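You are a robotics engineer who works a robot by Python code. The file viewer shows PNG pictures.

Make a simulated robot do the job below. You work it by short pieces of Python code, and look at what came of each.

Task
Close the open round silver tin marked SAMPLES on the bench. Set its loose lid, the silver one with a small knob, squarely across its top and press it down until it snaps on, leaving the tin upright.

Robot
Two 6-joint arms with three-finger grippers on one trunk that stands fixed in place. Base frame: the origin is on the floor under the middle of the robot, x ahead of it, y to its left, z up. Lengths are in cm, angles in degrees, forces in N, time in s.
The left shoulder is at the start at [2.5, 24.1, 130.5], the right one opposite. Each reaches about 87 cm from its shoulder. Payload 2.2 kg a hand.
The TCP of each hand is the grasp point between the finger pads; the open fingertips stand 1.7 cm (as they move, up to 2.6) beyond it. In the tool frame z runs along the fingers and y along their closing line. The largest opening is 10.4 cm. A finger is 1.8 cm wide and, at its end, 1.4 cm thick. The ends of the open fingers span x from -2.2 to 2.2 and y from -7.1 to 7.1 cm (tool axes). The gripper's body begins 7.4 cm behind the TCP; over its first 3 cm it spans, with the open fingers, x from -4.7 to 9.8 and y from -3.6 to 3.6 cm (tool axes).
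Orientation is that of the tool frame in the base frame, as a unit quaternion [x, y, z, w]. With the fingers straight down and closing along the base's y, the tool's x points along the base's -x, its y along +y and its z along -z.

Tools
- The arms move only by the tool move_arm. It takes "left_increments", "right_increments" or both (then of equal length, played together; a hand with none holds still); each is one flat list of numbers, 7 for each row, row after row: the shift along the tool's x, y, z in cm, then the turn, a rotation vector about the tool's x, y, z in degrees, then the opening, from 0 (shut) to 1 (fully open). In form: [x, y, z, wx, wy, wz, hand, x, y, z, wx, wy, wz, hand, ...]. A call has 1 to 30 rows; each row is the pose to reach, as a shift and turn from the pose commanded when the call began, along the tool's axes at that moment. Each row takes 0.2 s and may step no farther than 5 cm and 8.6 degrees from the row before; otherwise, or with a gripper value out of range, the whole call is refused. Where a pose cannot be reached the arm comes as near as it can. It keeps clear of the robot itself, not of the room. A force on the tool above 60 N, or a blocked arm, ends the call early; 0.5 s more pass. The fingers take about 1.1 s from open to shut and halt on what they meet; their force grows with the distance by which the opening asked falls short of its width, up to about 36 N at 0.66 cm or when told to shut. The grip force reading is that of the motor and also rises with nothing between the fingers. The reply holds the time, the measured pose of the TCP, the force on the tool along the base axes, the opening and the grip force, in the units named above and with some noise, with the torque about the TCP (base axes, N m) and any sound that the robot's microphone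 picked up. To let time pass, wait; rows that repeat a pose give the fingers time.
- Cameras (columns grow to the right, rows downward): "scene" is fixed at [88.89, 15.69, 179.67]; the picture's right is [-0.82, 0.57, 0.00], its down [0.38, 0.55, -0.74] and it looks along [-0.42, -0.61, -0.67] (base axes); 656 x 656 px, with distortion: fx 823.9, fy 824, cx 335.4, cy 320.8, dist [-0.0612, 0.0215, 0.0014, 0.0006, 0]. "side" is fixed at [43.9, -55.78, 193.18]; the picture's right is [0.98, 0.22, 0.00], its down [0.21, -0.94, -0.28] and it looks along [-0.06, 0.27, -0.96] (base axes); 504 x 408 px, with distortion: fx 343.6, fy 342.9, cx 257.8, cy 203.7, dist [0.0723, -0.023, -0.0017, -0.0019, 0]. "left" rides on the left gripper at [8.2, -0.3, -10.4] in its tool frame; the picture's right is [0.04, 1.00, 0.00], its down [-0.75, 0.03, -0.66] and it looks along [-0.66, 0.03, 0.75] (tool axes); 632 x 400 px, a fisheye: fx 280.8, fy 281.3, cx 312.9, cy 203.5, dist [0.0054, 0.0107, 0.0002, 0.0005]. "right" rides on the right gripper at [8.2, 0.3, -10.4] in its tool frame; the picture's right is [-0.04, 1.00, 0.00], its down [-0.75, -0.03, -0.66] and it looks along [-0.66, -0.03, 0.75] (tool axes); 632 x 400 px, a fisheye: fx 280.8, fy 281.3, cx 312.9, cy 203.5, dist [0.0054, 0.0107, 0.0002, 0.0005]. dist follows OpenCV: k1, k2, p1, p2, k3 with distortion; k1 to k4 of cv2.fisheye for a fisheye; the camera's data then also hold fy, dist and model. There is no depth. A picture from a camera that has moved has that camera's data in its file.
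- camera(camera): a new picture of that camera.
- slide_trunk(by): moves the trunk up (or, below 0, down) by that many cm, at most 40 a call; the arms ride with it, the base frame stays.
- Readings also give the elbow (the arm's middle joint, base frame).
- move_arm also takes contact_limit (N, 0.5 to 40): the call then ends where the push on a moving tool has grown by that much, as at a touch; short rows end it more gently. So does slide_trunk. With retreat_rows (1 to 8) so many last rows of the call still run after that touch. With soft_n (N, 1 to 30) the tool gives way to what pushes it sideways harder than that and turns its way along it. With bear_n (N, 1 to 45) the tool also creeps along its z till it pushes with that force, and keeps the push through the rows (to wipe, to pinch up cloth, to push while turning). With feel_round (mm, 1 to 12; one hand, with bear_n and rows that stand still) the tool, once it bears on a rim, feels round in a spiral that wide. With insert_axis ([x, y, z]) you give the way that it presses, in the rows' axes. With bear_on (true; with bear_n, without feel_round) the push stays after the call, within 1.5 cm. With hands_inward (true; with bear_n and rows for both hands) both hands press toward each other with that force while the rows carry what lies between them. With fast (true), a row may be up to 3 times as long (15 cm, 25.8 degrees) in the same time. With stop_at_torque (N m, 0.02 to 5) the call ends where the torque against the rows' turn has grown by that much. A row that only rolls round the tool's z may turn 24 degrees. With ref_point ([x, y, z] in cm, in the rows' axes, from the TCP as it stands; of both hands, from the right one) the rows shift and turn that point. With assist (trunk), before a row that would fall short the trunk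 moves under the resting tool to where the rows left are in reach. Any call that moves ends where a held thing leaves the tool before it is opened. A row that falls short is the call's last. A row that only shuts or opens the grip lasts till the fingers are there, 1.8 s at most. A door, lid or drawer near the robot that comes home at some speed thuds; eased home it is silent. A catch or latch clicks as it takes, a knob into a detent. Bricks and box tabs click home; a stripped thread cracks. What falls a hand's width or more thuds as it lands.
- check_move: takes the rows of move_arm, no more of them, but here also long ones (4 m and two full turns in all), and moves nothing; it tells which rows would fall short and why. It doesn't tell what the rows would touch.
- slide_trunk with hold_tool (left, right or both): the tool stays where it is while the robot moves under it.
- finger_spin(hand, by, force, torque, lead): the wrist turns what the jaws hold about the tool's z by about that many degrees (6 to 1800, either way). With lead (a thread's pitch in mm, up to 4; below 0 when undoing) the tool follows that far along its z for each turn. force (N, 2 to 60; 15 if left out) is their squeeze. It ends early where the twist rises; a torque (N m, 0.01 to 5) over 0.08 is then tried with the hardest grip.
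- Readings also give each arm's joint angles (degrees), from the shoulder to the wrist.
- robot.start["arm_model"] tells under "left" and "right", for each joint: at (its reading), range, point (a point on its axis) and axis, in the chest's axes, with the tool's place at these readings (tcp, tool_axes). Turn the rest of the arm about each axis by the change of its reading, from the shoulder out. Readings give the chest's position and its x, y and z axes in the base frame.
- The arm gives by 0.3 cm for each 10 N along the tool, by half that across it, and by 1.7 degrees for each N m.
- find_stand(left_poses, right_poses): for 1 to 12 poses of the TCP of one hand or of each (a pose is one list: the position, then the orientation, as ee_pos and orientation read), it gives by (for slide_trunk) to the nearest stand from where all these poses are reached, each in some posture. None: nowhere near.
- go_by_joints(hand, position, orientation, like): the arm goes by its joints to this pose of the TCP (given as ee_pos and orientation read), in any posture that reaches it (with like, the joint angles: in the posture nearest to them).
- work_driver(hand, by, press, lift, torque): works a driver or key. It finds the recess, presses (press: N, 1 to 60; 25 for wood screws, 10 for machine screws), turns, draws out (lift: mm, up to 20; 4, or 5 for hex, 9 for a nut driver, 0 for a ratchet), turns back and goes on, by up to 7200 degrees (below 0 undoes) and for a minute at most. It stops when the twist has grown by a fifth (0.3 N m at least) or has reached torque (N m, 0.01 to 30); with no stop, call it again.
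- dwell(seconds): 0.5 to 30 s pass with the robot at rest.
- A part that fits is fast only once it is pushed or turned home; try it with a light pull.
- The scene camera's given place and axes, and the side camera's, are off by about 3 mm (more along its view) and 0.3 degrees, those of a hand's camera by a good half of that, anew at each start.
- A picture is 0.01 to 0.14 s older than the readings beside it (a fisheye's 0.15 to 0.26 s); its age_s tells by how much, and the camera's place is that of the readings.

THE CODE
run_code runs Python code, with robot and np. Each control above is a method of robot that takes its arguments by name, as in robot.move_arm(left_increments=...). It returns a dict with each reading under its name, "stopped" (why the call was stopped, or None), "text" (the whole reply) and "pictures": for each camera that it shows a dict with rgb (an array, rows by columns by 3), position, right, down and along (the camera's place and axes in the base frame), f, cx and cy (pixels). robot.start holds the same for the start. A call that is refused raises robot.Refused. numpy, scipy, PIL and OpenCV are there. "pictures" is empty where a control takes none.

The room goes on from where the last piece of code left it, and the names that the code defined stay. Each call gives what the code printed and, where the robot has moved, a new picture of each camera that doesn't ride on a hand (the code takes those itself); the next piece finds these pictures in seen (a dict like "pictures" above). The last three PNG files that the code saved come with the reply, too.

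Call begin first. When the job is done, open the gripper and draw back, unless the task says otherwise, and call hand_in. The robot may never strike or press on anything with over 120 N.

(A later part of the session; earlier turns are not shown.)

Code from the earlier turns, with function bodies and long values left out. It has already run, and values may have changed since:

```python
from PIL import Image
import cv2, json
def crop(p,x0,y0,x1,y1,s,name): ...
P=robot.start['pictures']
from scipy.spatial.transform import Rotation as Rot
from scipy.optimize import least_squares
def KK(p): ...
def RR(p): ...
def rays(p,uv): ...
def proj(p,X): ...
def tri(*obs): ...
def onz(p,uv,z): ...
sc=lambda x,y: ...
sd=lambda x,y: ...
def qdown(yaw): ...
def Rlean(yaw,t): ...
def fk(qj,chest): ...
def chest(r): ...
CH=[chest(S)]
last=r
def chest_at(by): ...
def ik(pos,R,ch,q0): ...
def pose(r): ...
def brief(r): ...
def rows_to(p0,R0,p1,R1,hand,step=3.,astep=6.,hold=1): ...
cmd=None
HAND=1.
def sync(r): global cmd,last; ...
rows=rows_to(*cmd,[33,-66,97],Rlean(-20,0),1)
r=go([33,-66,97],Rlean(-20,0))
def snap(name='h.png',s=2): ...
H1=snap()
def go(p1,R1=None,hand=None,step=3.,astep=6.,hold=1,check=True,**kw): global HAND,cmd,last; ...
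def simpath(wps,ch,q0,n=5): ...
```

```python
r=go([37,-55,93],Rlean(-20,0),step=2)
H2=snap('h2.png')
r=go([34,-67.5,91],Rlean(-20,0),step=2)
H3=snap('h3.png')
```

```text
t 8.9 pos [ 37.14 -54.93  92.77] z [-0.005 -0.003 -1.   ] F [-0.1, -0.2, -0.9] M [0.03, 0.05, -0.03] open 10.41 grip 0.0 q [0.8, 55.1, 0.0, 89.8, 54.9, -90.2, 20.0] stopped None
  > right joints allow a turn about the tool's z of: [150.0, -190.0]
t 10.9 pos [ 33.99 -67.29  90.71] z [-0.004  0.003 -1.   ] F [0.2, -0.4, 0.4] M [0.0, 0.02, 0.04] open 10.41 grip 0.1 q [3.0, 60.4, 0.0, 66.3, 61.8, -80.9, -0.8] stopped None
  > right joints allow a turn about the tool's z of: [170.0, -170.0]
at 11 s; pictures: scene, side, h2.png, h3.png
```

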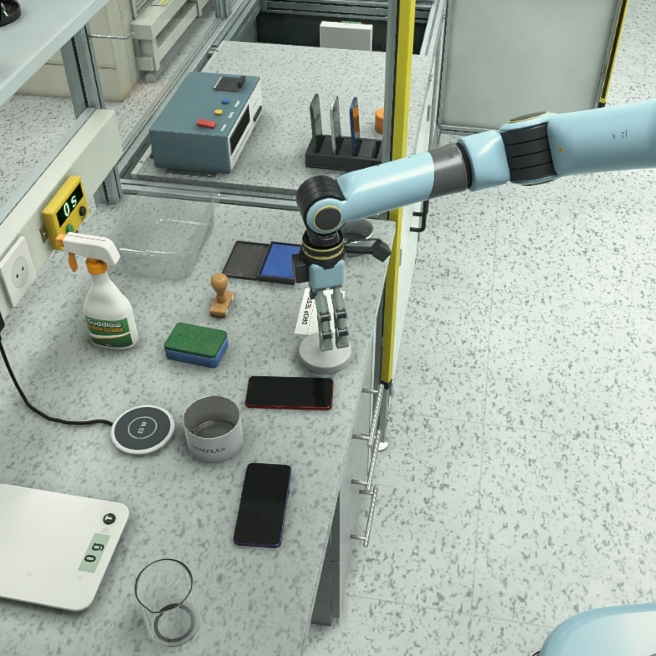

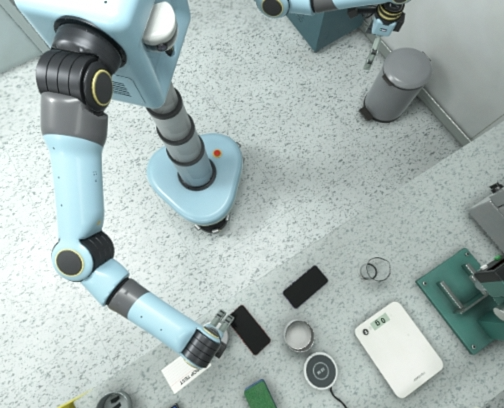

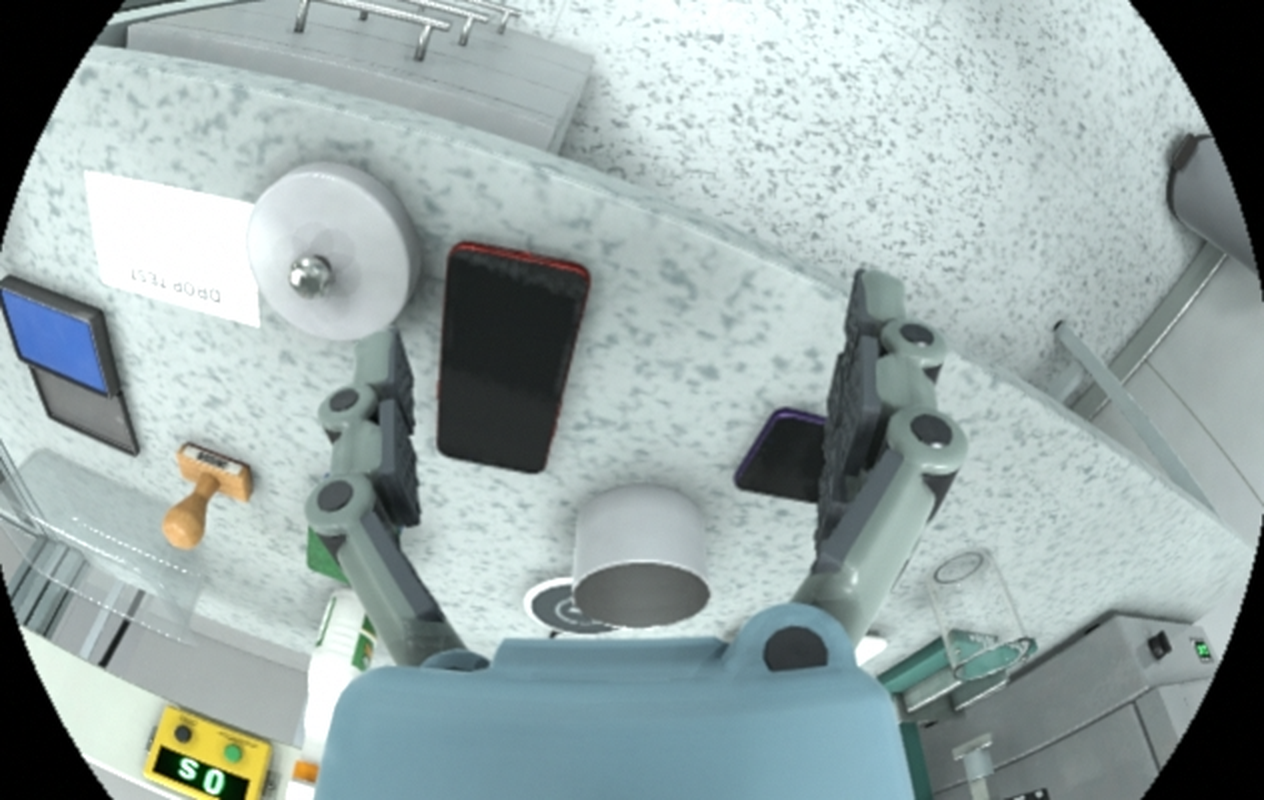

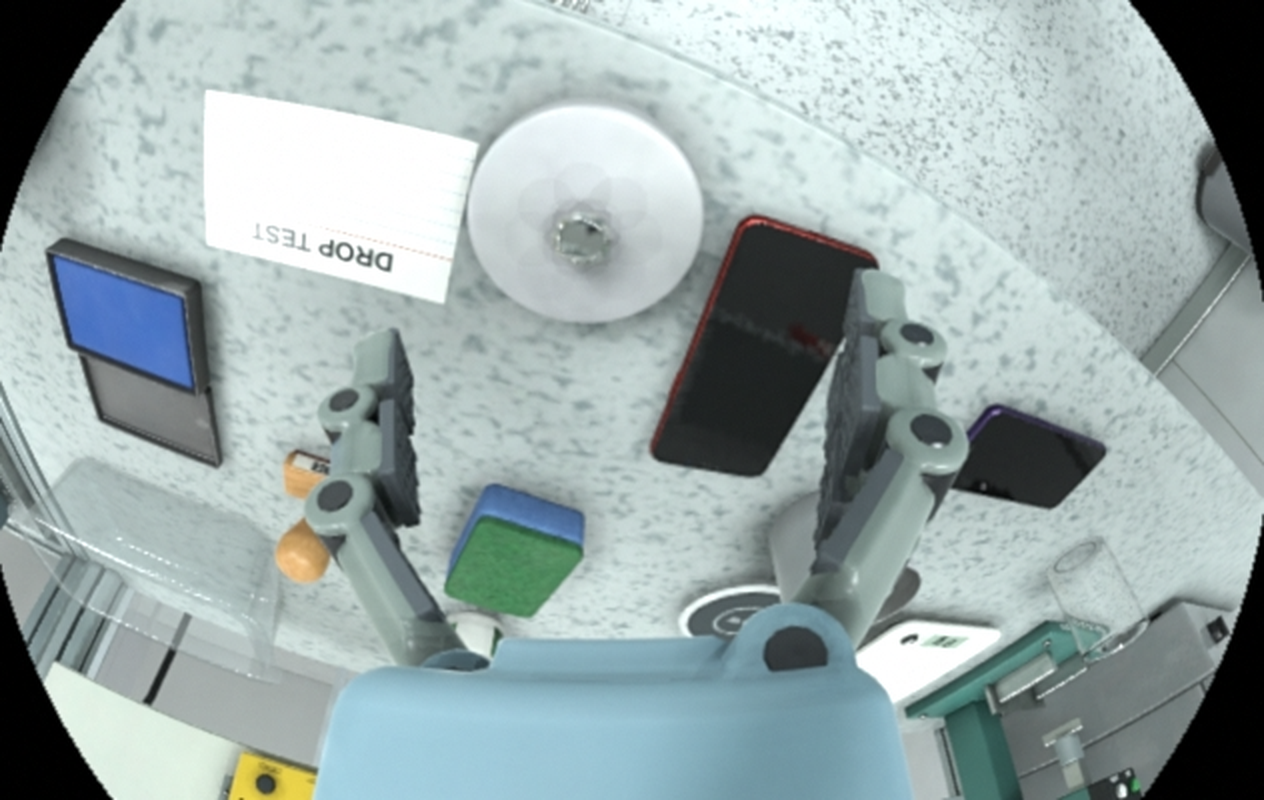

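```python
h=lambda x,y:(x/2-.25,y/2-.25)
print('knob',tri((H1,h(384,192)),(H2,h(309,276)),(H3,h(581,238)),(P['right'],h(242,124))))
print('card',tri((H1,h(319,230)),(H2,h(260,326)),(H3,h(444,303))))
print('card2',tri((H1,h(191,81)),(H2,h(85,170)),(H3,h(206,90))))
def circ(c,r,n=120,nrm=None):
    a=np.linspace(0,2*np.pi,n,endpoint=False)
    X=np.c_[r*np.cos(a),r*np.sin(a),0*a]
    if nrm is not None: X=Rot.from_rotvec([nrm[0],nrm[1],0]).apply(X)
    return X+np.array(c)
def overlay(p,curves,box,s,name):
    x0,y0,x1,y1=box
    im=np.array(Image.fromarray(p['rgb']).crop(box).resize(((x1-x0)*s,(y1-y0)*s),Image.BICUBIC))
    cols=[(255,0,0),(0,255,0),(0,0,255),(255,0,255)]
    for i,X in enumerate(curves):
        for u,v in proj(p,X):
            cv2.circle(im,(int(round((u-x0+.5)*s-.5)),int(round((v-y0+.5)*s-.5))),1,cols[i%4],-1)
    Image.fromarray(im).save(name)
overlay(H3,[circ([32.8,-68.4,81.7],4.55)],(220,40,370,180),6,'a.png')
overlay(H2,[circ([32.8,-68.4,81.7],4.55)],(110,70,230,190),7,'b.png')
for by in (5,0,-5,-10,-15,-20):
    print(by,[ (ik(np.array(p),Rlean(y,t),chest_at(by),[40,45,0,50,30,-90,0])[0][[1,3,5]].round(0).tolist()) for p,y,t in (([45,-60,94],-30,6),([50,-60,94],-30,6),([57.7,-62.1,94],-35,6),([57.7,-62.1,90],-35,6),([57.7,-62.1,90],-35,8))])
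```

```text
knob (array([ 33.34931766, -68.88340132,  82.6509219 ]), [array([0.8, 0.9]), array([1.4, 0.4]), array([-0.6, -2.1]), array([-1.2, -0.3])])
card (array([ 34.62247705, -76.30904484,  80.10762898]), [array([-0.3,  0.9]), array([-0.1,  0.1]), array([ 0.4, -1.6])])
card2 (array([ 20.66541619, -80.8957776 ,  79.91630031]), [array([-0.1, -0.3]), array([0.4, 1. ]), array([-0.1, -0.9])])
5 [[46.0, 70.0, -90.0], [39.0, 56.0, -89.0], [33.0, 11.0, -69.0], [32.0, 11.0, -63.0], [32.0, 11.0, -62.0]]
0 [[51.0, 77.0, -95.0], [43.0, 63.0, -96.0], [34.0, 11.0, -76.0], [33.0, 11.0, -71.0], [33.0, 11.0, -69.0]]
-5 [[56.0, 81.0, -100.0], [46.0, 69.0, -103.0], [36.0, 31.0, -90.0], [35.0, 22.0, -82.0], [35.0, 31.0, -84.0]]
-10 [[60.0, 85.0, -105.0], [48.0, 73.0, -109.0], [37.0, 40.0, -99.0], [37.0, 36.0, -94.0], [37.0, 41.0, -94.0]]
-15 [[62.0, 87.0, -110.0], [50.0, 75.0, -115.0], [38.0, 44.0, -106.0], [38.0, 43.0, -101.0], [39.0, 47.0, -101.0]]
-20 [[65.0, 88.0, -115.0], [55.0, 80.0, -115.0], [39.0, 45.0, -111.0], [39.0, 46.0, -108.0], [40.0, 50.0, -107.0]]
at 11 s; pictures: a.png, b.png
```

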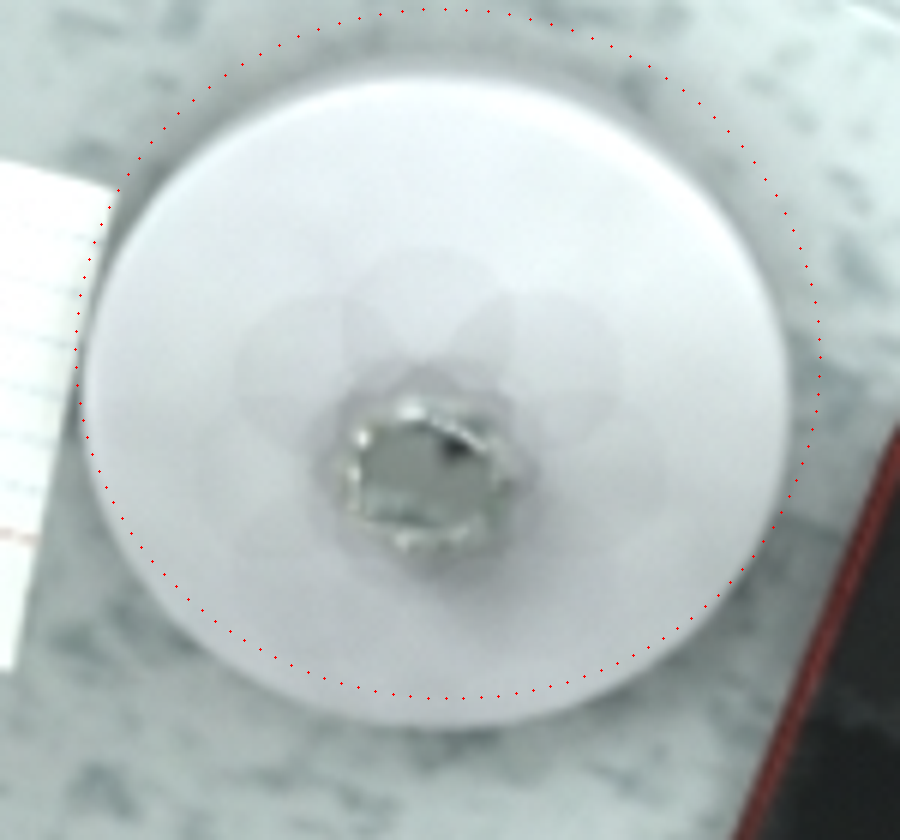

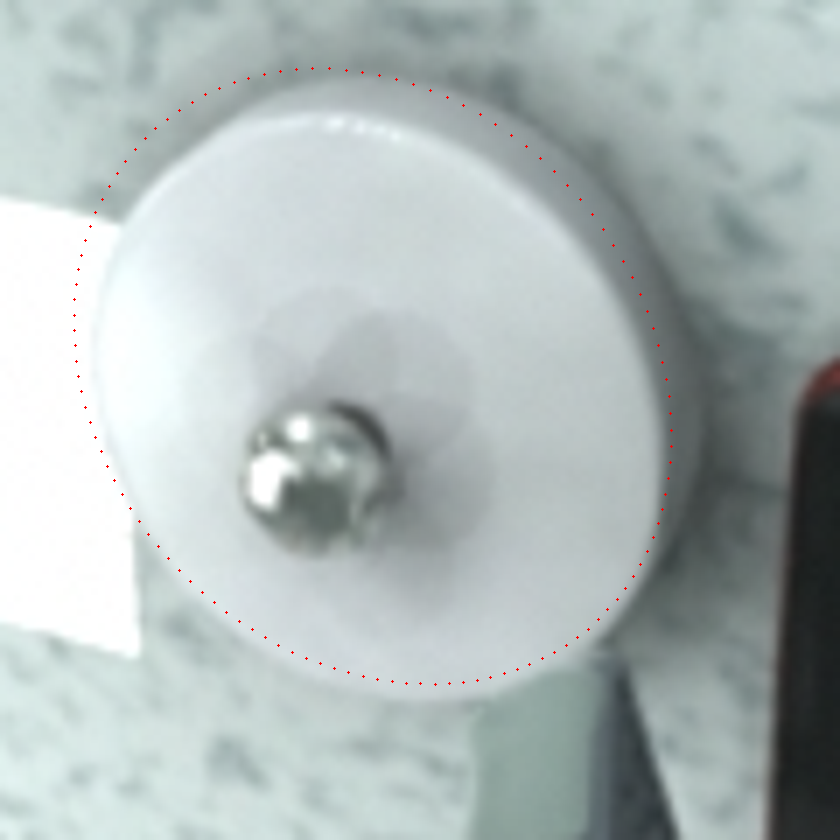

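```python
def still(name=None):
    global last
    last=robot.dwell(seconds=0.6)
    r=robot.camera(camera='right');p=r['pictures']['right'];p['tcp']=pose(last)
    if name: Image.fromarray(p['rgb']).resize((1264,800),Image.LANCZOS).save(name)
    return p
V=[still()];brief(last)
for yaw in (40,100,-80,-140):
    r=go([33.2,-68.7,91],Rlean(yaw,0),astep=8)
    V.append(still());print(V[-1]['tcp'][0],V[-1]['position'])
Image.fromarray(np.vstack([np.hstack([V[1]['rgb'],V[2]['rgb']]),np.hstack([V[3]['rgb'],V[4]['rgb']])])).save('a.png')
```

```text
t 11.5 pos [ 33.99 -67.3   90.7 ] z [-0.002  0.    -1.   ] F [0.0, 0.7, 0.1] M [-0.01, 0.0, 0.0] open 10.41 grip 0.1 q [2.9, 60.4, 0.0, 66.4, 61.7, -80.9, -0.6] stopped None
t 13.4 pos [ 33.36 -68.54  90.77] z [-0.004  0.    -1.   ] F [-0.2, -0.1, 0.0] M [0.0, 0.02, 0.0] open 10.41 grip 0.0 q [2.2, 61.4, 0.0, 64.8, 63.0, -80.0, -62.6] stopped None
  > right joints allow a turn about the tool's z of: [230.0, -110.0]
[ 33.37 -68.53  90.77] [ 27.   -73.4  101.23]
t 16.0 pos [ 33.36 -68.58  90.81] z [-0.     0.003 -1.   ] F [1.3, 0.2, -0.1] M [0.02, 0.0, -0.01] open 10.41 grip 0.1 q [2.1, 61.5, 0.0, 64.7, 63.4, -79.7, -122.4] stopped None
  > right joints allow a turn about the tool's z of: [290.0, -50.0]
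[ 33.35 -68.57  90.82] [ 34.3  -76.64 101.12]
t 21.8 pos [ 33.31 -68.53  90.78] z [-0.004 -0.002 -1.   ] F [-0.2, -0.1, 0.6] M [0.01, 0.0, -0.01] open 10.41 grip 0.0 q [1.9, 61.6, 0.0, 65.0, 63.2, -79.7, 57.9] stopped None
  > right joints allow a turn about the tool's z of: [110.0, -230.0]
[ 33.32 -68.53  90.78] [ 32.18 -60.42 101.17]
t 24.3 pos [ 33.36 -68.52  90.82] z [-0.004 -0.001 -1.   ] F [-0.7, 0.9, -0.2] M [-0.02, -0.01, 0.03] open 10.41 grip 0.1 q [2.0, 61.5, 0.0, 65.0, 63.1, -79.8, 118.1] stopped None
  > right joints allow a turn about the tool's z of: [50.0, -290.0]
[ 33.35 -68.52  90.82] [ 39.81 -63.49 101.18]
at 25 s; pictures: scene, side, a.png
```

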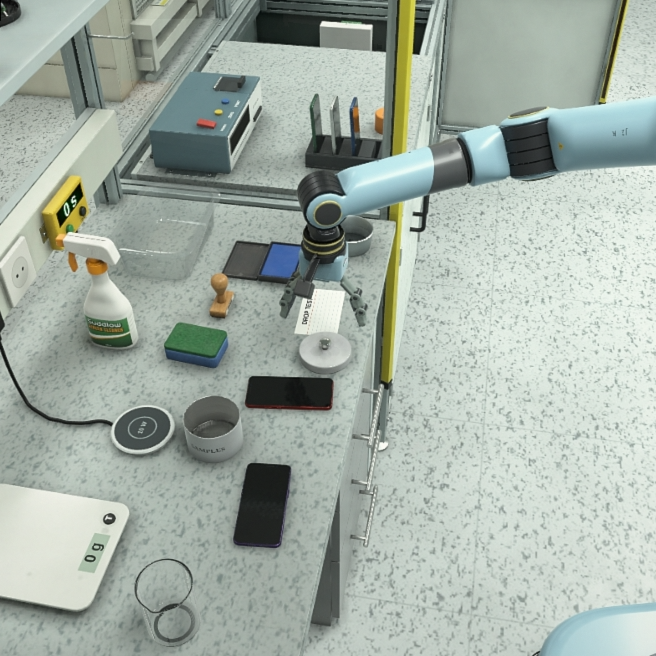

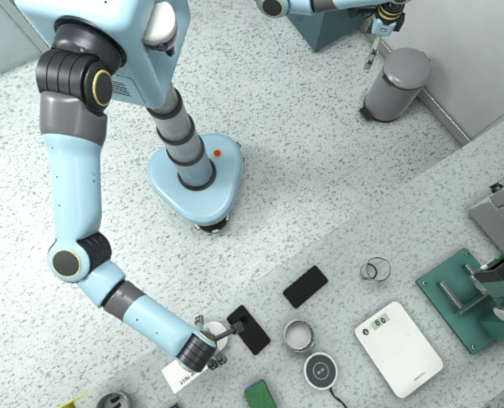

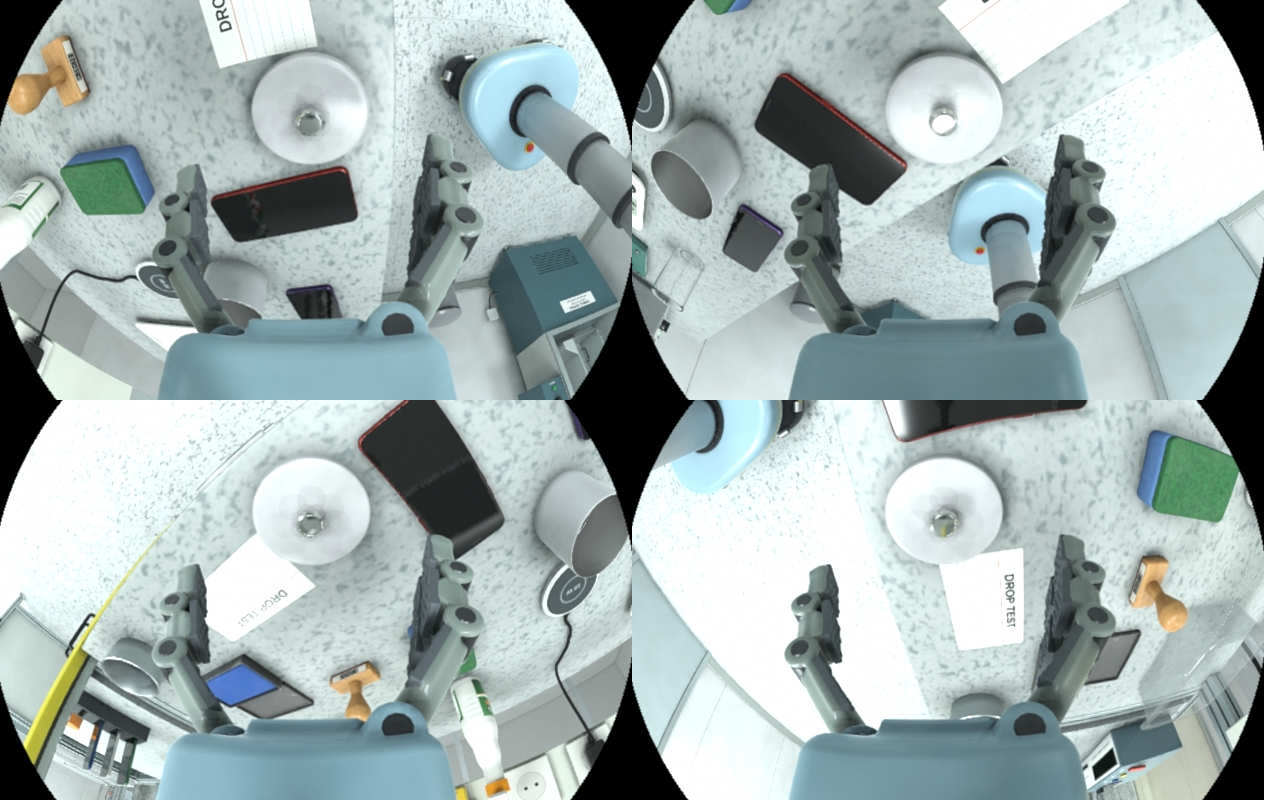

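```python
from scipy.ndimage import map_coordinates, gaussian_filter
def gray(p): return np.asarray(p['rgb'],float).mean(2)
def ortho(p,z,x0,y0,x1,y1,res=0.06):
    xs=np.arange(x0,x1,res);ys=np.arange(y0,y1,res);X,Y=np.meshgrid(xs,ys)
    pts=np.c_[X.ravel(),Y.ravel(),np.full(X.size,z)]
    uv=proj(p,pts).reshape(*X.shape,2).astype('float32')
    return cv2.remap(np.asarray(p['rgb']),uv[...,0],uv[...,1],cv2.INTER_CUBIC),uv
views=[H1,H2]+V
box=(15,-88,60,-48)
sift=cv2.SIFT_create(contrastThreshold=0.01)
feat=[]
for p in views:
    im,uv=ortho(p,80.1,*box)
    g=cv2.cvtColor(im,cv2.COLOR_RGB2GRAY)
    k,d=sift.detectAndCompute(g,None)
    xy=np.array([kk.pt for kk in k]);px=np.c_[map_coordinates(uv[...,0],xy[:,::-1].T,order=1),map_coordinates(uv[...,1],xy[:,::-1].T,order=1)]
    feat.append((xy*0.06+box[:2],px,d))
M=[]
bf=cv2.BFMatcher()
for i in range(len(views)):
  for j in range(i+1,len(views)):
    m=[a for a,b in bf.knnMatch(feat[i][2],feat[j][2],k=2) if a.distance<0.7*b.distance]
    ii=np.array([a.queryIdx for a in m],int);jj=np.array([a.trainIdx for a in m],int)
    d=feat[i][0][ii]-feat[j][0][jj];ok=(np.linalg.norm(d,axis=1)<1.0)&(feat[i][0][ii][:,0]-feat[i][0][ii][:,1]>92)
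    M.append((i,j,feat[i][1][ii][ok],feat[j][1][jj][ok]));print(i,j,ok.sum(),np.median(d[ok],0).round(2) if ok.sum() else '')
```

```text
0 1 557 [-0.06 -0.09]
0 2 355 [-0.14 -0.07]
0 3 210 [-0.44 -0.27]
0 4 136 [-0.16 -0.29]
0 5 308 [ 0.08 -0.09]
0 6 167 [ 0.09 -0.29]
1 2 260 [-0.09  0.03]
1 3 157 [-0.36 -0.17]
1 4 113 [-0.09 -0.22]
1 5 278 [ 0.13 -0.  ]
1 6 113 [ 0.13 -0.21]
2 3 223 [-0.29 -0.19]
2 4 150 [-0.01 -0.24]
2 5 264 [0.24 0.  ]
2 6 225 [ 0.24 -0.21]
3 4 117 [0.28 0.01]
3 5 176 [0.51 0.18]
3 6 184 [ 0.51 -0.02]
4 5 214 [0.17 0.24]
4 6 108 [0.23 0.07]
5 6 167 [ 0.02 -0.2 ]
at 25 s; pictures: none, as the robot has not moved
```

```python
def adj(p,m,v=np.zeros(6)):
    # m: mount error in camera axes (cm,deg); v: view error in base axes about the camera
    Rc=RR(p).T
    pos=np.array(p['position'])+Rc@m[:3]+v[:3]
    Rn=Rot.from_rotvec(np.radians(v[3:])).as_matrix()@Rc@Rot.from_rotvec(np.radians(m[3:])).as_matrix()
    q=dict(p);q.update(position=pos,right=Rn[:,0],down=Rn[:,1],along=Rn[:,2]);return q
def bundle(views,M,z0=80.1):
    n=len(views)
    def f(x):
        m=x[:6];z=x[6];vs=x[7:].reshape(n,6);Q=[adj(p,m,v) for p,v in zip(views,vs)]
        res=[]
        for i,j,a,b in M:
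            if len(a)<5: continue
            a=a[:120];b=b[:120]
            d=(onz(Q[i],a,z)-onz(Q[j],b,z))[:,:2].ravel()/0.05
            res.append(np.sign(d)*np.sqrt(np.log1p(d*d)))
        res+= [m[:3]/0.17,m[3:]/0.17,(vs[:,:3]/0.03).ravel(),(vs[:,3:]/0.12).ravel()]
        return np.concatenate(res)
    s=least_squares(f,np.r_[np.zeros(6),z0,np.zeros(6*n)],diff_step=None,x_scale=0.1,max_nfev=40)
    cov=np.linalg.inv(s.jac.T@s.jac)
    return s.x[:6],s.x[6],s.x[7:].reshape(n,6),np.sqrt(np.diag(cov))[:7],np.sqrt(np.mean(s.fun**2))
rng=np.random.default_rng(0)
M=[(i,j,a[k],b[k]) for i,j,a,b in M for k in [rng.permutation(len(a))]]
mt,zb,vs,sg,rms=bundle(views,M)
print(mt.round(3),zb,sg.round(3),rms);print(vs.round(2))
Q=[adj(p,mt,v) for p,v in zip(views,vs)]
```

```text
[ 0.064 -0.123 -0.092 -0.091  0.343 -0.332] 80.20436007910071 [0.021 0.113 0.129 0.045 0.076 0.084 0.175] 0.5214082416626986
[[ 0.02 -0.03  0.01  0.15 -0.03  0.05]
 [ 0.03 -0.05 -0.03  0.01  0.08  0.01]
 [-0.03 -0.02  0.03  0.13 -0.08  0.01]
 [-0.07 -0.02 -0.02  0.04  0.06  0.05]
 [ 0.    0.06  0.04  0.15 -0.16  0.13]
 [ 0.06  0.05 -0.   -0.01  0.08  0.05]
 [-0.    0.   -0.03  0.05  0.05 -0.07]]
at 25 s; pictures: none, as the robot has not moved
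```

```python
def edgepts(p,X,w=4,sign=0,thr=2.0,sig=0.7):
    g=gaussian_filter(gray(p),sig);uv=proj(p,X)
    t=np.roll(uv,-1,0)-np.roll(uv,1,0);n=np.c_[t[:,1],-t[:,0]];n/=np.linalg.norm(n,axis=1)[:,None]
    n*=np.sign(((uv-uv.mean(0))*n).sum(1))[:,None]
    s=np.arange(-w,w+.01,.1);out=np.full((len(uv),2),np.nan)
    for i in range(len(uv)):
        q=uv[i]+s[:,None]*n[i];v=map_coordinates(g,q[:,::-1].T,order=3 if False else 1,mode='nearest')
        d=gaussian_filter(np.gradient(v,s),4);d=np.abs(d) if sign==0 else sign*d
        k=d.argmax()
        if d[k]>thr and 0<k<len(s)-1: out[i]=q[k]
    return out
def fitcirc(obs,x0,free=(0,1,2,3)):
    x0=np.array(x0,float);free=list(free)
    def f(y):
        x=x0.copy();x[free]=y
        return np.concatenate([np.linalg.norm(onz(p,e,x[2])[:,:2]-x[:2],axis=1)-x[3] for p,e in obs])
    s=least_squares(f,x0[free],loss='cauchy',f_scale=0.04);x=x0.copy();x[free]=s.x
    return x,np.median(np.abs(s.fun))
x=np.array([33.3,-68.65,81.5,4.35])
for it in range(3):
    obs=[]
    for p in Q:
        e=edgepts(p,circ(x[:3],x[3]),w=4 if it==0 else 2,sign=-1);obs.append((p,e[~np.isnan(e[:,0])]))
    x,e=fitcirc(obs,x);print(x.round(3),e)
LID=x.copy()
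print([fitcirc([o],x,(0,1,3))[0].round(2) for o in obs])
print('knob',tri((Q[0],h(384,192)),(Q[1],(110+316/7-.5,70+478/7-.5)),(Q[2],(220+427/6-.5,40+473/6-.5)),(Q[3],(310,121)),(Q[4],(943-632,120)),(Q[5],(311,123)),(Q[6],(944-632,123))))
overlay(Q[1],[circ(x[:3],x[3]),circ([x[0],x[1],80.2],x[3])],(110,70,230,190),7,'b.png')
overlay(Q[3],[circ(x[:3],x[3])],(240,40,380,180),6,'a.png')
```

```text
[ 33.246 -68.488  81.678   4.399] 0.0170312938121695
[ 33.245 -68.488  81.679   4.399] 0.015098634235856334
[ 33.245 -68.488  81.679   4.399] 0.015319251483541407
[array([ 33.24, -68.48,  81.68,   4.41]), array([ 33.23, -68.49,  81.68,   4.41]), array([ 33.25, -68.48,  81.68,   4.4 ]), array([ 33.25, -68.49,  81.68,   4.41]), array([ 33.23, -68.48,  81.68,   4.38]), array([ 33.25, -68.49,  81.68,   4.4 ]), array([ 33.24, -68.5 ,  81.68,   4.39])]
knob (array([ 33.26405164, -68.52558305,  82.99793411]), [array([0.1, 0.3]), array([0.1, 0. ]), array([-0.5, -0.4]), array([-0.5, -0.1]), array([0.1, 0.4]), array([-0.4,  0.2]), array([-0.4, -0.5])])
at 25 s; pictures: b.png, a.png
```

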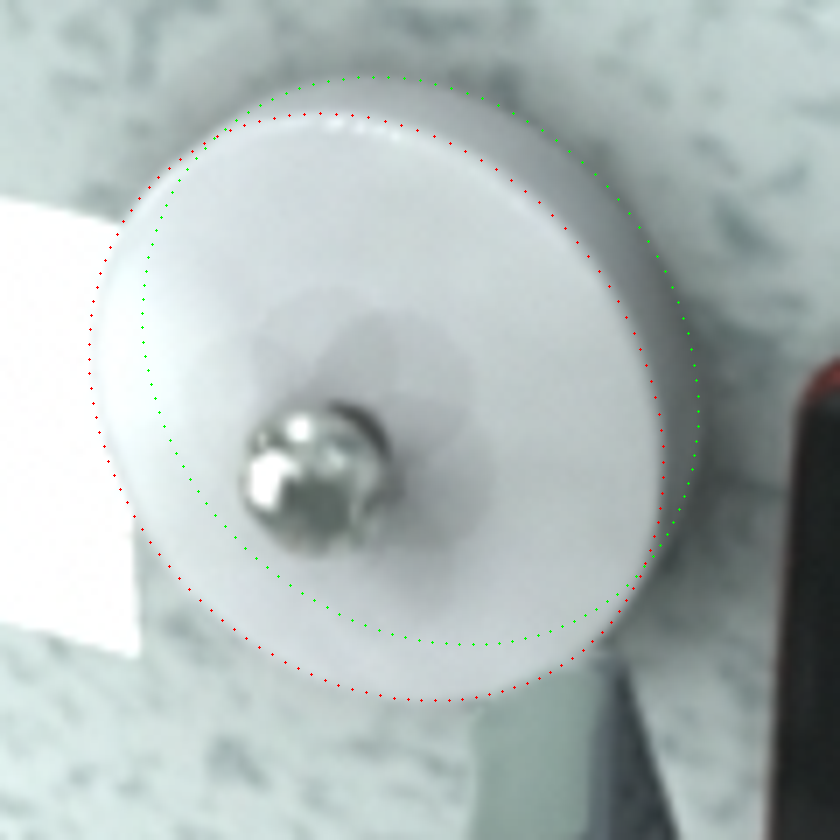

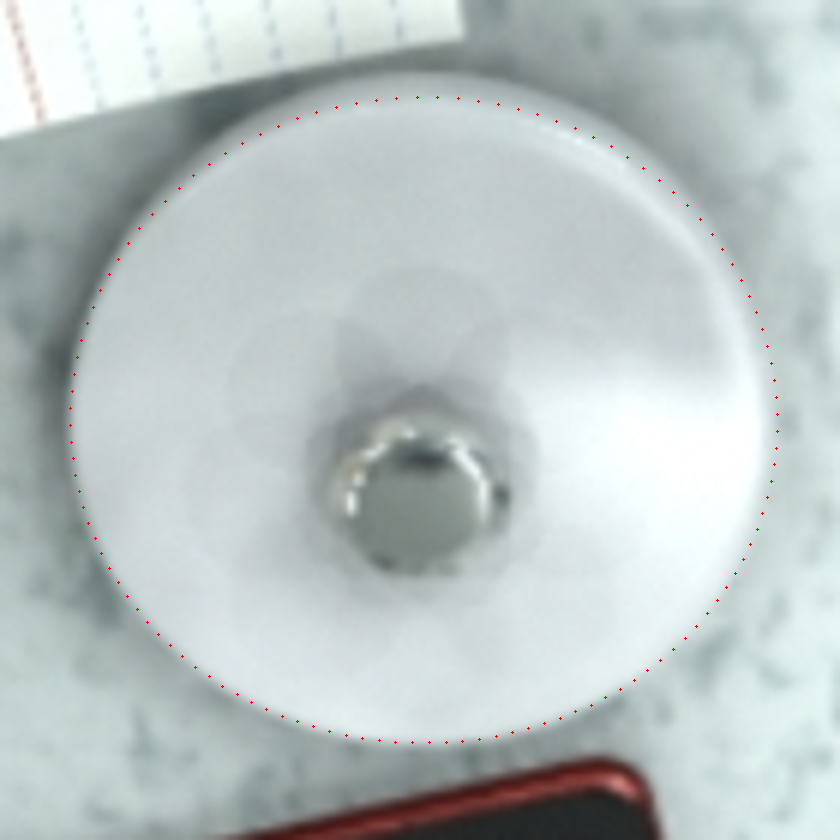

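```python
r=go([42,-62,93],Rlean(-140,0))
K1=still('a.png')
r=go([48,-60,95],Rlean(-35,6),astep=8)
r=robot.slide_trunk(by=-15,hold_tool='right');brief(r);last=r;print(chest(r))
T=[still('b.png')]
```

```text
t 26.4 pos [ 42.18 -61.83  92.84] z [-0.004  0.001 -1.   ] F [0.1, 0.2, 0.7] M [-0.02, -0.02, -0.03] open 10.41 grip 0.0 q [20.2, 48.4, 0.0, 65.1, 44.6, -92.5, 121.7] stopped None
  > right joints allow a turn about the tool's z of: [50.0, -290.0]
t 31.1 pos [ 48.09 -59.87  94.94] z [ 0.084 -0.06  -0.995] F [0.0, -0.1, -0.2] M [0.0, 0.02, 0.03] open 10.41 grip 0.1 q [27.7, 42.7, 0.0, 64.4, 35.6, -91.8, 17.6] stopped None
  > right joints allow a turn about the tool's z of: [150.0, -190.0]
t 34.0 pos [ 48.08 -59.88  94.95] z [ 0.086 -0.06  -0.994] F [0.1, 0.1, -0.4] M [0.01, 0.01, -0.01] open 10.41 grip 0.1 q [36.4, 52.0, 0.0, 78.3, 44.2, -110.0, 23.7] stopped None
(array([1.460e+00, 7.000e-02, 1.205e+02]), array([[ 9.984e-01,  0.000e+00, -5.730e-02],
       [ 0.000e+00,  1.000e+00,  3.000e-04],
       [ 5.730e-02, -3.000e-04,  9.984e-01]]))
at 35 s; pictures: scene, side, a.png, b.png
```

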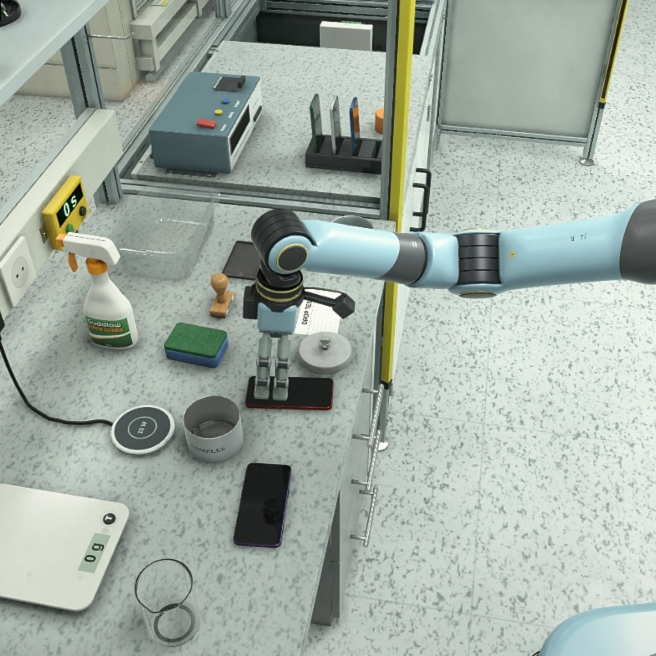

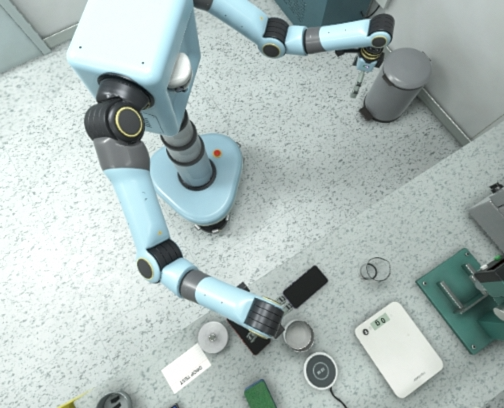

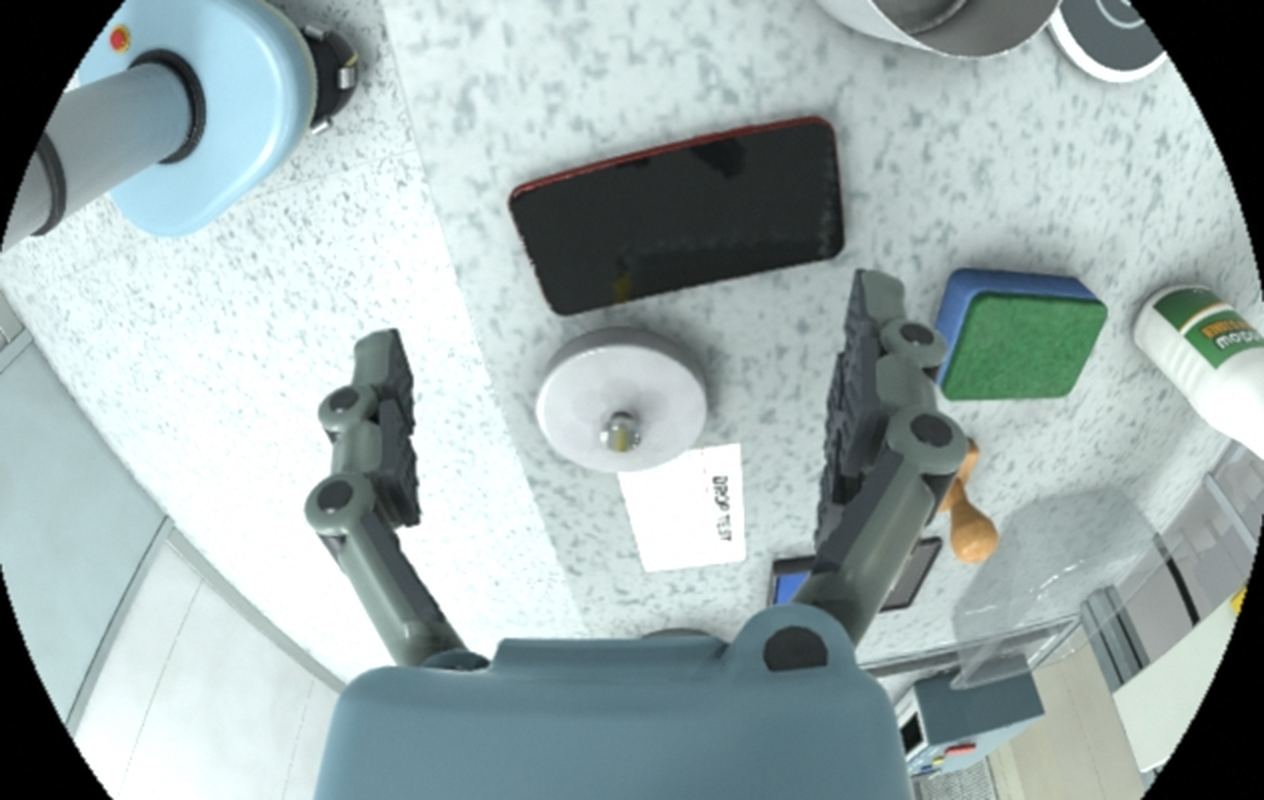

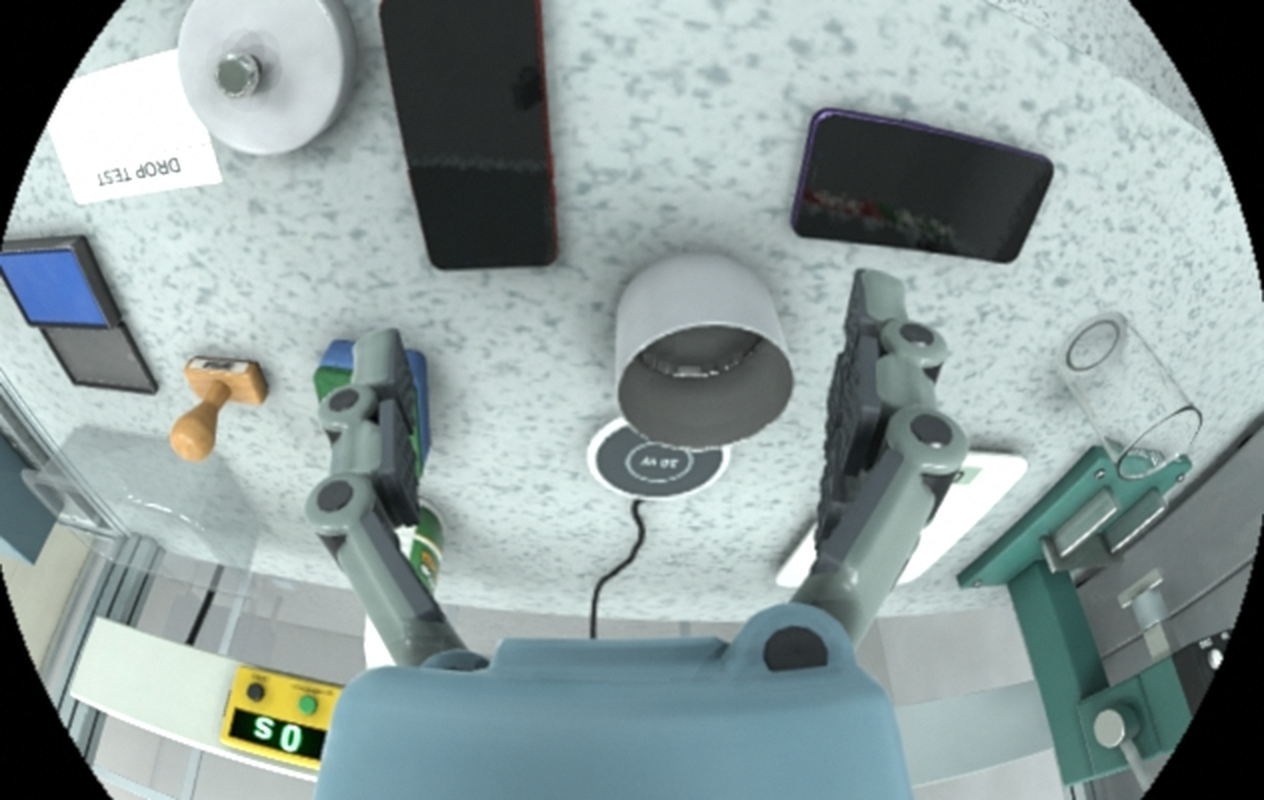

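```python
r=go([58,-62.1,96],Rlean(-35,6),step=2)
T.append(still())
RT=Rlean(-35,6)
for a in (80,-80):
    r=go([58,-62.1,96],RT*Rot.from_euler('z',a,degrees=True),astep=8)
    T.append(still())
r=go([58,-62.1,96],RT,astep=8)
r=go([58,-62.1,91],RT,step=1.5)
T.append(still())
Image.fromarray(np.vstack([np.hstack([T[1]['rgb'],T[2]['rgb']]),np.hstack([T[3]['rgb'],T[4]['rgb']])])).save('a.png')
```

```text
t 36.4 pos [ 57.84 -61.99  95.75] z [ 0.08  -0.059 -0.995] F [0.5, -1.1, -0.5] M [0.0, 0.02, -0.01] open 10.41 grip 0.1 q [66.1, 37.0, 0.0, 39.6, 16.0, -100.8, 5.8] stopped None
  > right joints allow a turn about the tool's z of: [160.0, -170.0]
t 39.8 pos [ 57.97 -62.13  95.71] z [ 0.085 -0.062 -0.994] F [0.1, 0.0, 0.2] M [0.01, 0.0, -0.02] open 10.41 grip 0.0 q [66.5, 37.0, 0.0, 39.0, 15.7, -100.4, 85.8] stopped None
  > right joints allow a turn about the tool's z of: [80.0, -250.0]
t 45.0 pos [ 58.08 -62.07  95.89] z [ 0.083 -0.059 -0.995] F [0.0, 0.4, 0.2] M [0.0, 0.01, 0.0] open 10.41 grip 0.1 q [66.7, 37.0, 0.0, 38.8, 15.7, -100.5, -74.5] stopped None
  > right joints allow a turn about the tool's z of: [240.0, -90.0]
t 48.1 pos [ 57.9  -61.93  95.91] z [ 0.082 -0.058 -0.995] F [1.5, 0.4, 0.6] M [0.02, -0.02, 0.0] open 10.41 grip 0.1 q [66.5, 37.0, 0.0, 39.1, 15.9, -100.7, 5.9] stopped None
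  > right joints allow a turn about the tool's z of: [160.0, -170.0]
t 49.3 pos [ 57.97 -61.85  90.77] z [ 0.082 -0.057 -0.995] F [0.1, 0.0, 0.4] M [0.0, 0.0, -0.04] open 10.41 grip 0.0 q [63.0, 36.3, 0.0, 36.0, 17.1, -94.6, 5.7] stopped None
  > right joints allow a turn about the tool's z of: [160.0, -170.0]
at 50 s; pictures: scene, side, a.png
```

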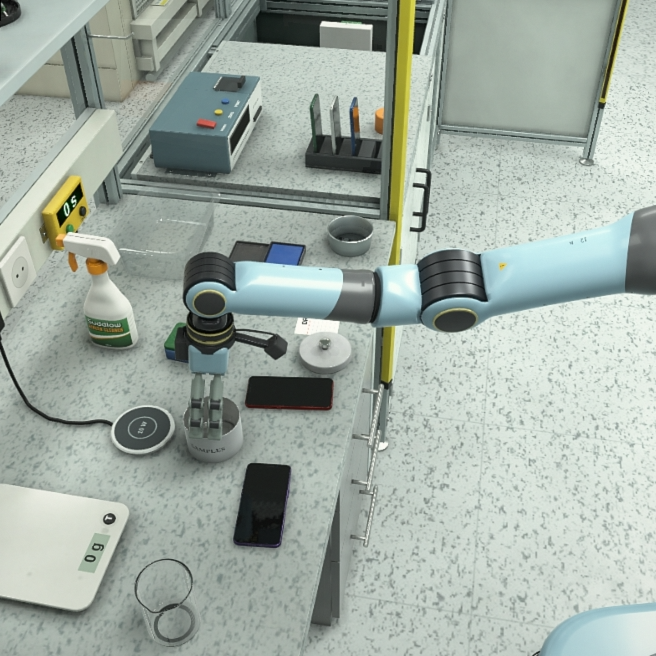

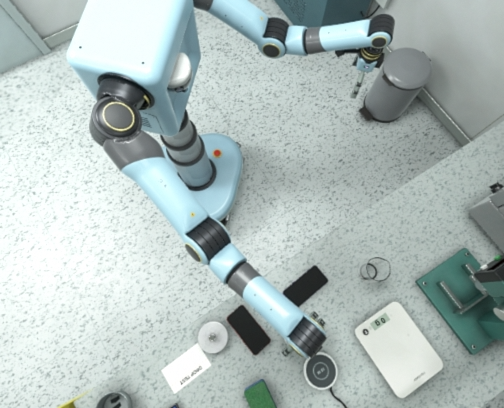

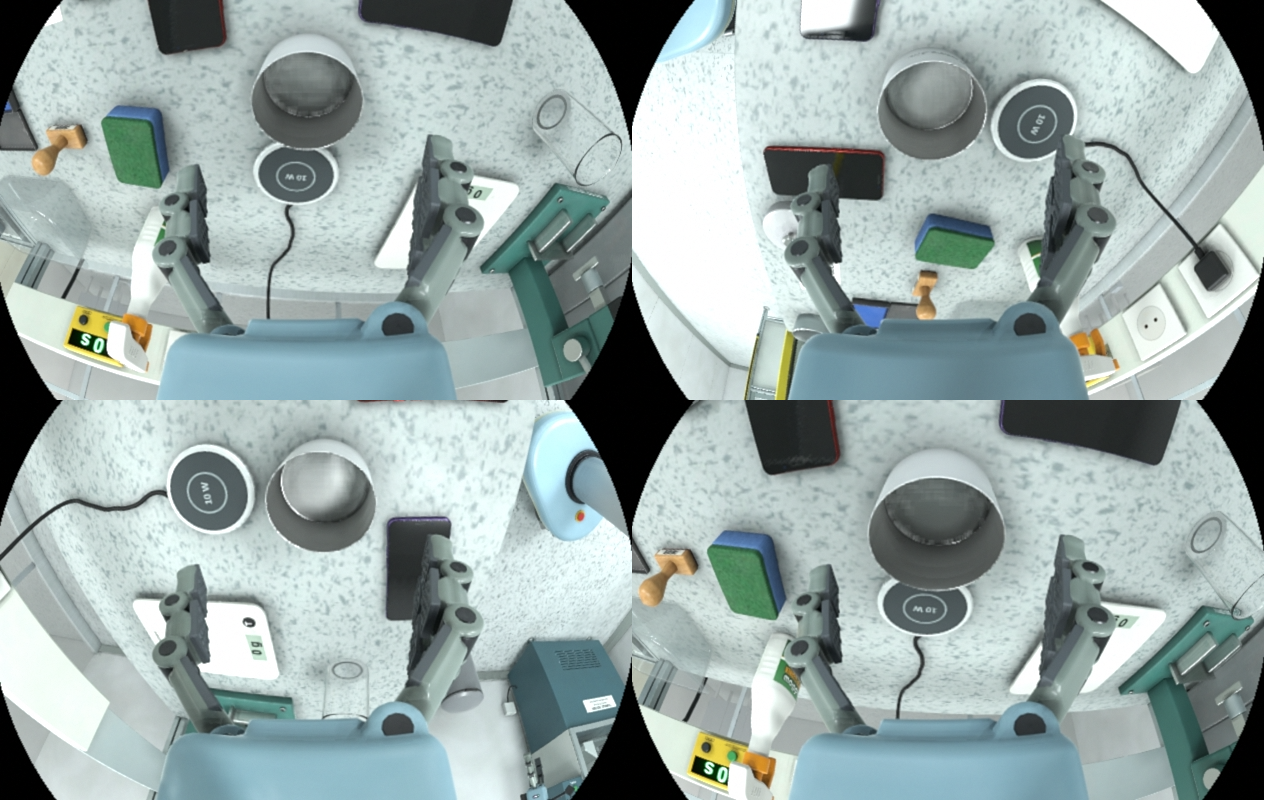

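```python
TQ=[adj(p,mt) for p in T]
x=np.array([58,-62.1,86.4,4.25])
for it in range(4):
    obs=[]
    for p in TQ:
        e=edgepts(p,circ(x[:3],x[3]),w=5 if it<2 else 2.5,sign=1,thr=4);obs.append((p,e[~np.isnan(e[:,0])]))
    x,e=fitcirc(obs,x);print(x.round(3),e)
TIN=x.copy()
print([fitcirc([o],x,(0,1,3))[0].round(2) for o in obs])
overlay(TQ[4],[circ(x[:3],x[3]),circ([x[0],x[1],80.2],x[3])],(225,35,385,200),6,'a.png')
overlay(TQ[0],[circ(x[:3],x[3]),circ([x[0],x[1],80.2],x[3])],(295,115,410,235),7,'b.png')
```

```text
[ 58.05  -62.402  85.943   4.164] 0.05360358804098109
[ 58.089 -62.448  85.854   4.175] 0.04971223463528096
[ 58.087 -62.446  85.852   4.172] 0.04990495543024931
[ 58.087 -62.446  85.853   4.173] 0.05070595441519554
[array([ 58.1 , -62.28,  85.85,   4.14]), array([ 58.05, -62.4 ,  85.85,   4.15]), array([ 58.05, -62.53,  85.85,   4.16]), array([ 58.14, -62.51,  85.85,   4.19]), array([ 58.09, -62.46,  85.85,   4.18])]
at 50 s; pictures: a.png, b.png
```

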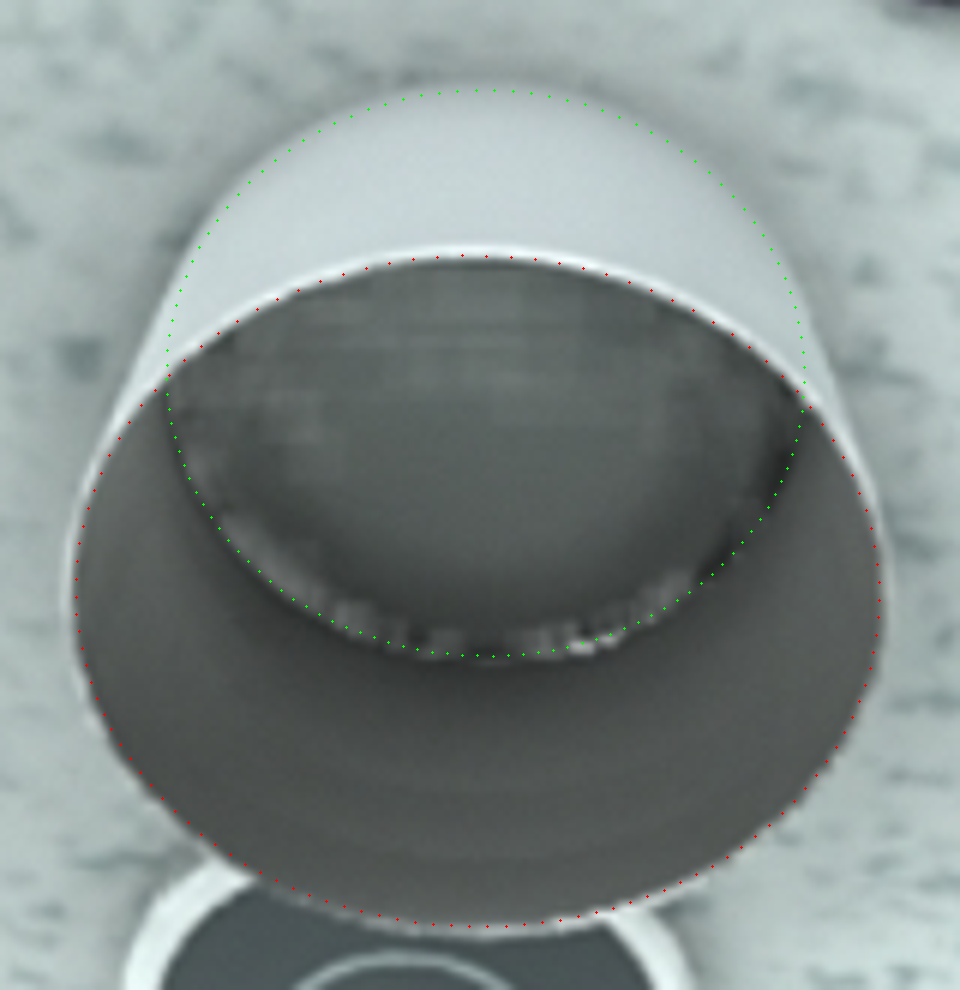

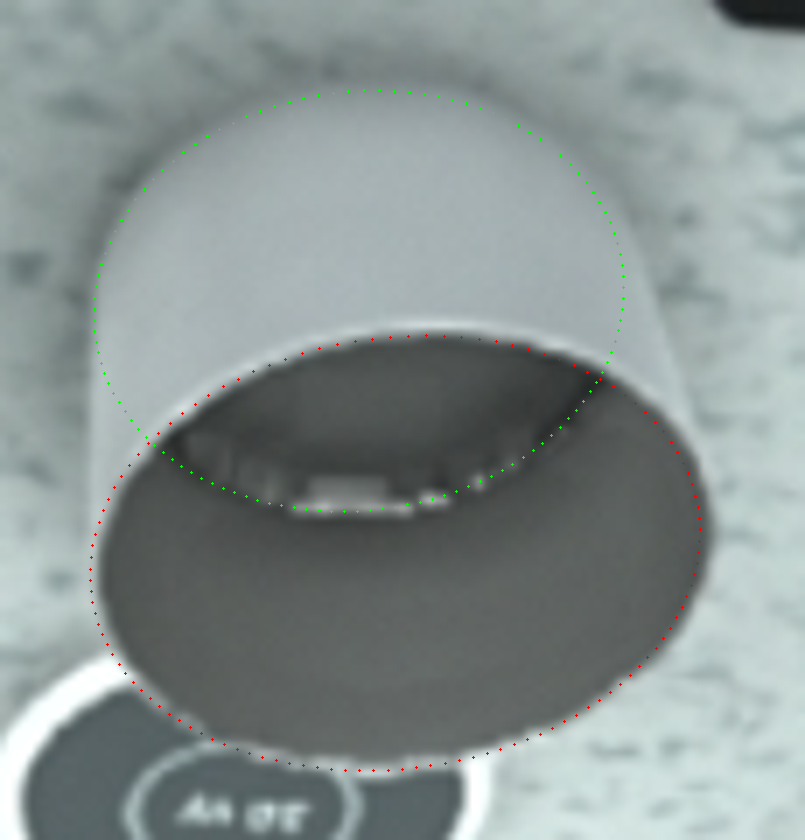

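```python
r=go([57,-62,95],RT,step=2)
r=go([48,-60,95],RT,step=2.5)
r=robot.slide_trunk(by=15,hold_tool='right');brief(r);last=r
KN=np.array([33.25,-68.49,83.0]);zt=RT.as_matrix()[:,2]
r=go([38,-66,91],RT,hand=0.4,step=2.5)
r=go(KN-5*zt,RT,step=1.5,hold=2)
G1=still('a.png');brief(last)
```

```text
t 50.9 pos [ 56.94 -61.85  94.92] z [ 0.085 -0.056 -0.995] F [-0.1, -0.1, 0.5] M [-0.01, -0.03, -0.02] open 10.41 grip 0.2 q [61.9, 38.2, 0.0, 44.7, 19.1, -102.1, 7.2] stopped None
  > right joints allow a turn about the tool's z of: [160.0, -180.0]
t 52.3 pos [ 48.15 -59.84  94.91] z [ 0.084 -0.058 -0.995] F [-0.3, 0.4, 0.3] M [0.02, 0.01, 0.02] open 10.41 grip 0.1 q [36.3, 52.0, 0.0, 78.1, 44.3, -109.9, 23.6] stopped None
  > right joints allow a turn about the tool's z of: [140.0, -190.0]
t 55.1 pos [ 48.16 -59.83  94.87] z [ 0.082 -0.057 -0.995] F [0.2, -0.4, -0.5] M [0.01, 0.01, -0.01] open 10.41 grip 0.0 q [27.9, 42.8, 0.0, 64.3, 35.8, -91.9, 17.4] stopped None
t 56.7 pos [ 38.05 -65.8   90.97] z [ 0.084 -0.06  -0.995] F [1.4, 0.5, 1.0] M [0.05, 0.0, 0.0] open 4.16 grip 0.1 q [6.0, 57.1, 0.0, 69.5, 55.4, -78.6, 18.0] stopped None
  > right joints allow a turn about the tool's z of: [150.0, -190.0]
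t 58.2 pos [ 32.96 -68.03  87.99] z [ 0.082 -0.059 -0.995] F [1.0, -0.7, 1.2] M [-0.02, 0.01, -0.01] open 4.16 grip 0.1 q [-5.9, 62.0, 0.0, 69.3, 64.0, -68.6, 16.6] stopped None
  > right joints allow a turn about the tool's z of: [150.0, -190.0]
t 58.8 pos [ 32.98 -68.03  88.  ] z [ 0.082 -0.059 -0.995] F [0.7, -0.2, -0.1] M [0.03, 0.0, -0.04] open 4.16 grip 0.0 q [-5.9, 61.9, 0.0, 69.3, 63.9, -68.7, 16.6] stopped None
at 59 s; pictures: scene, side, a.png
```

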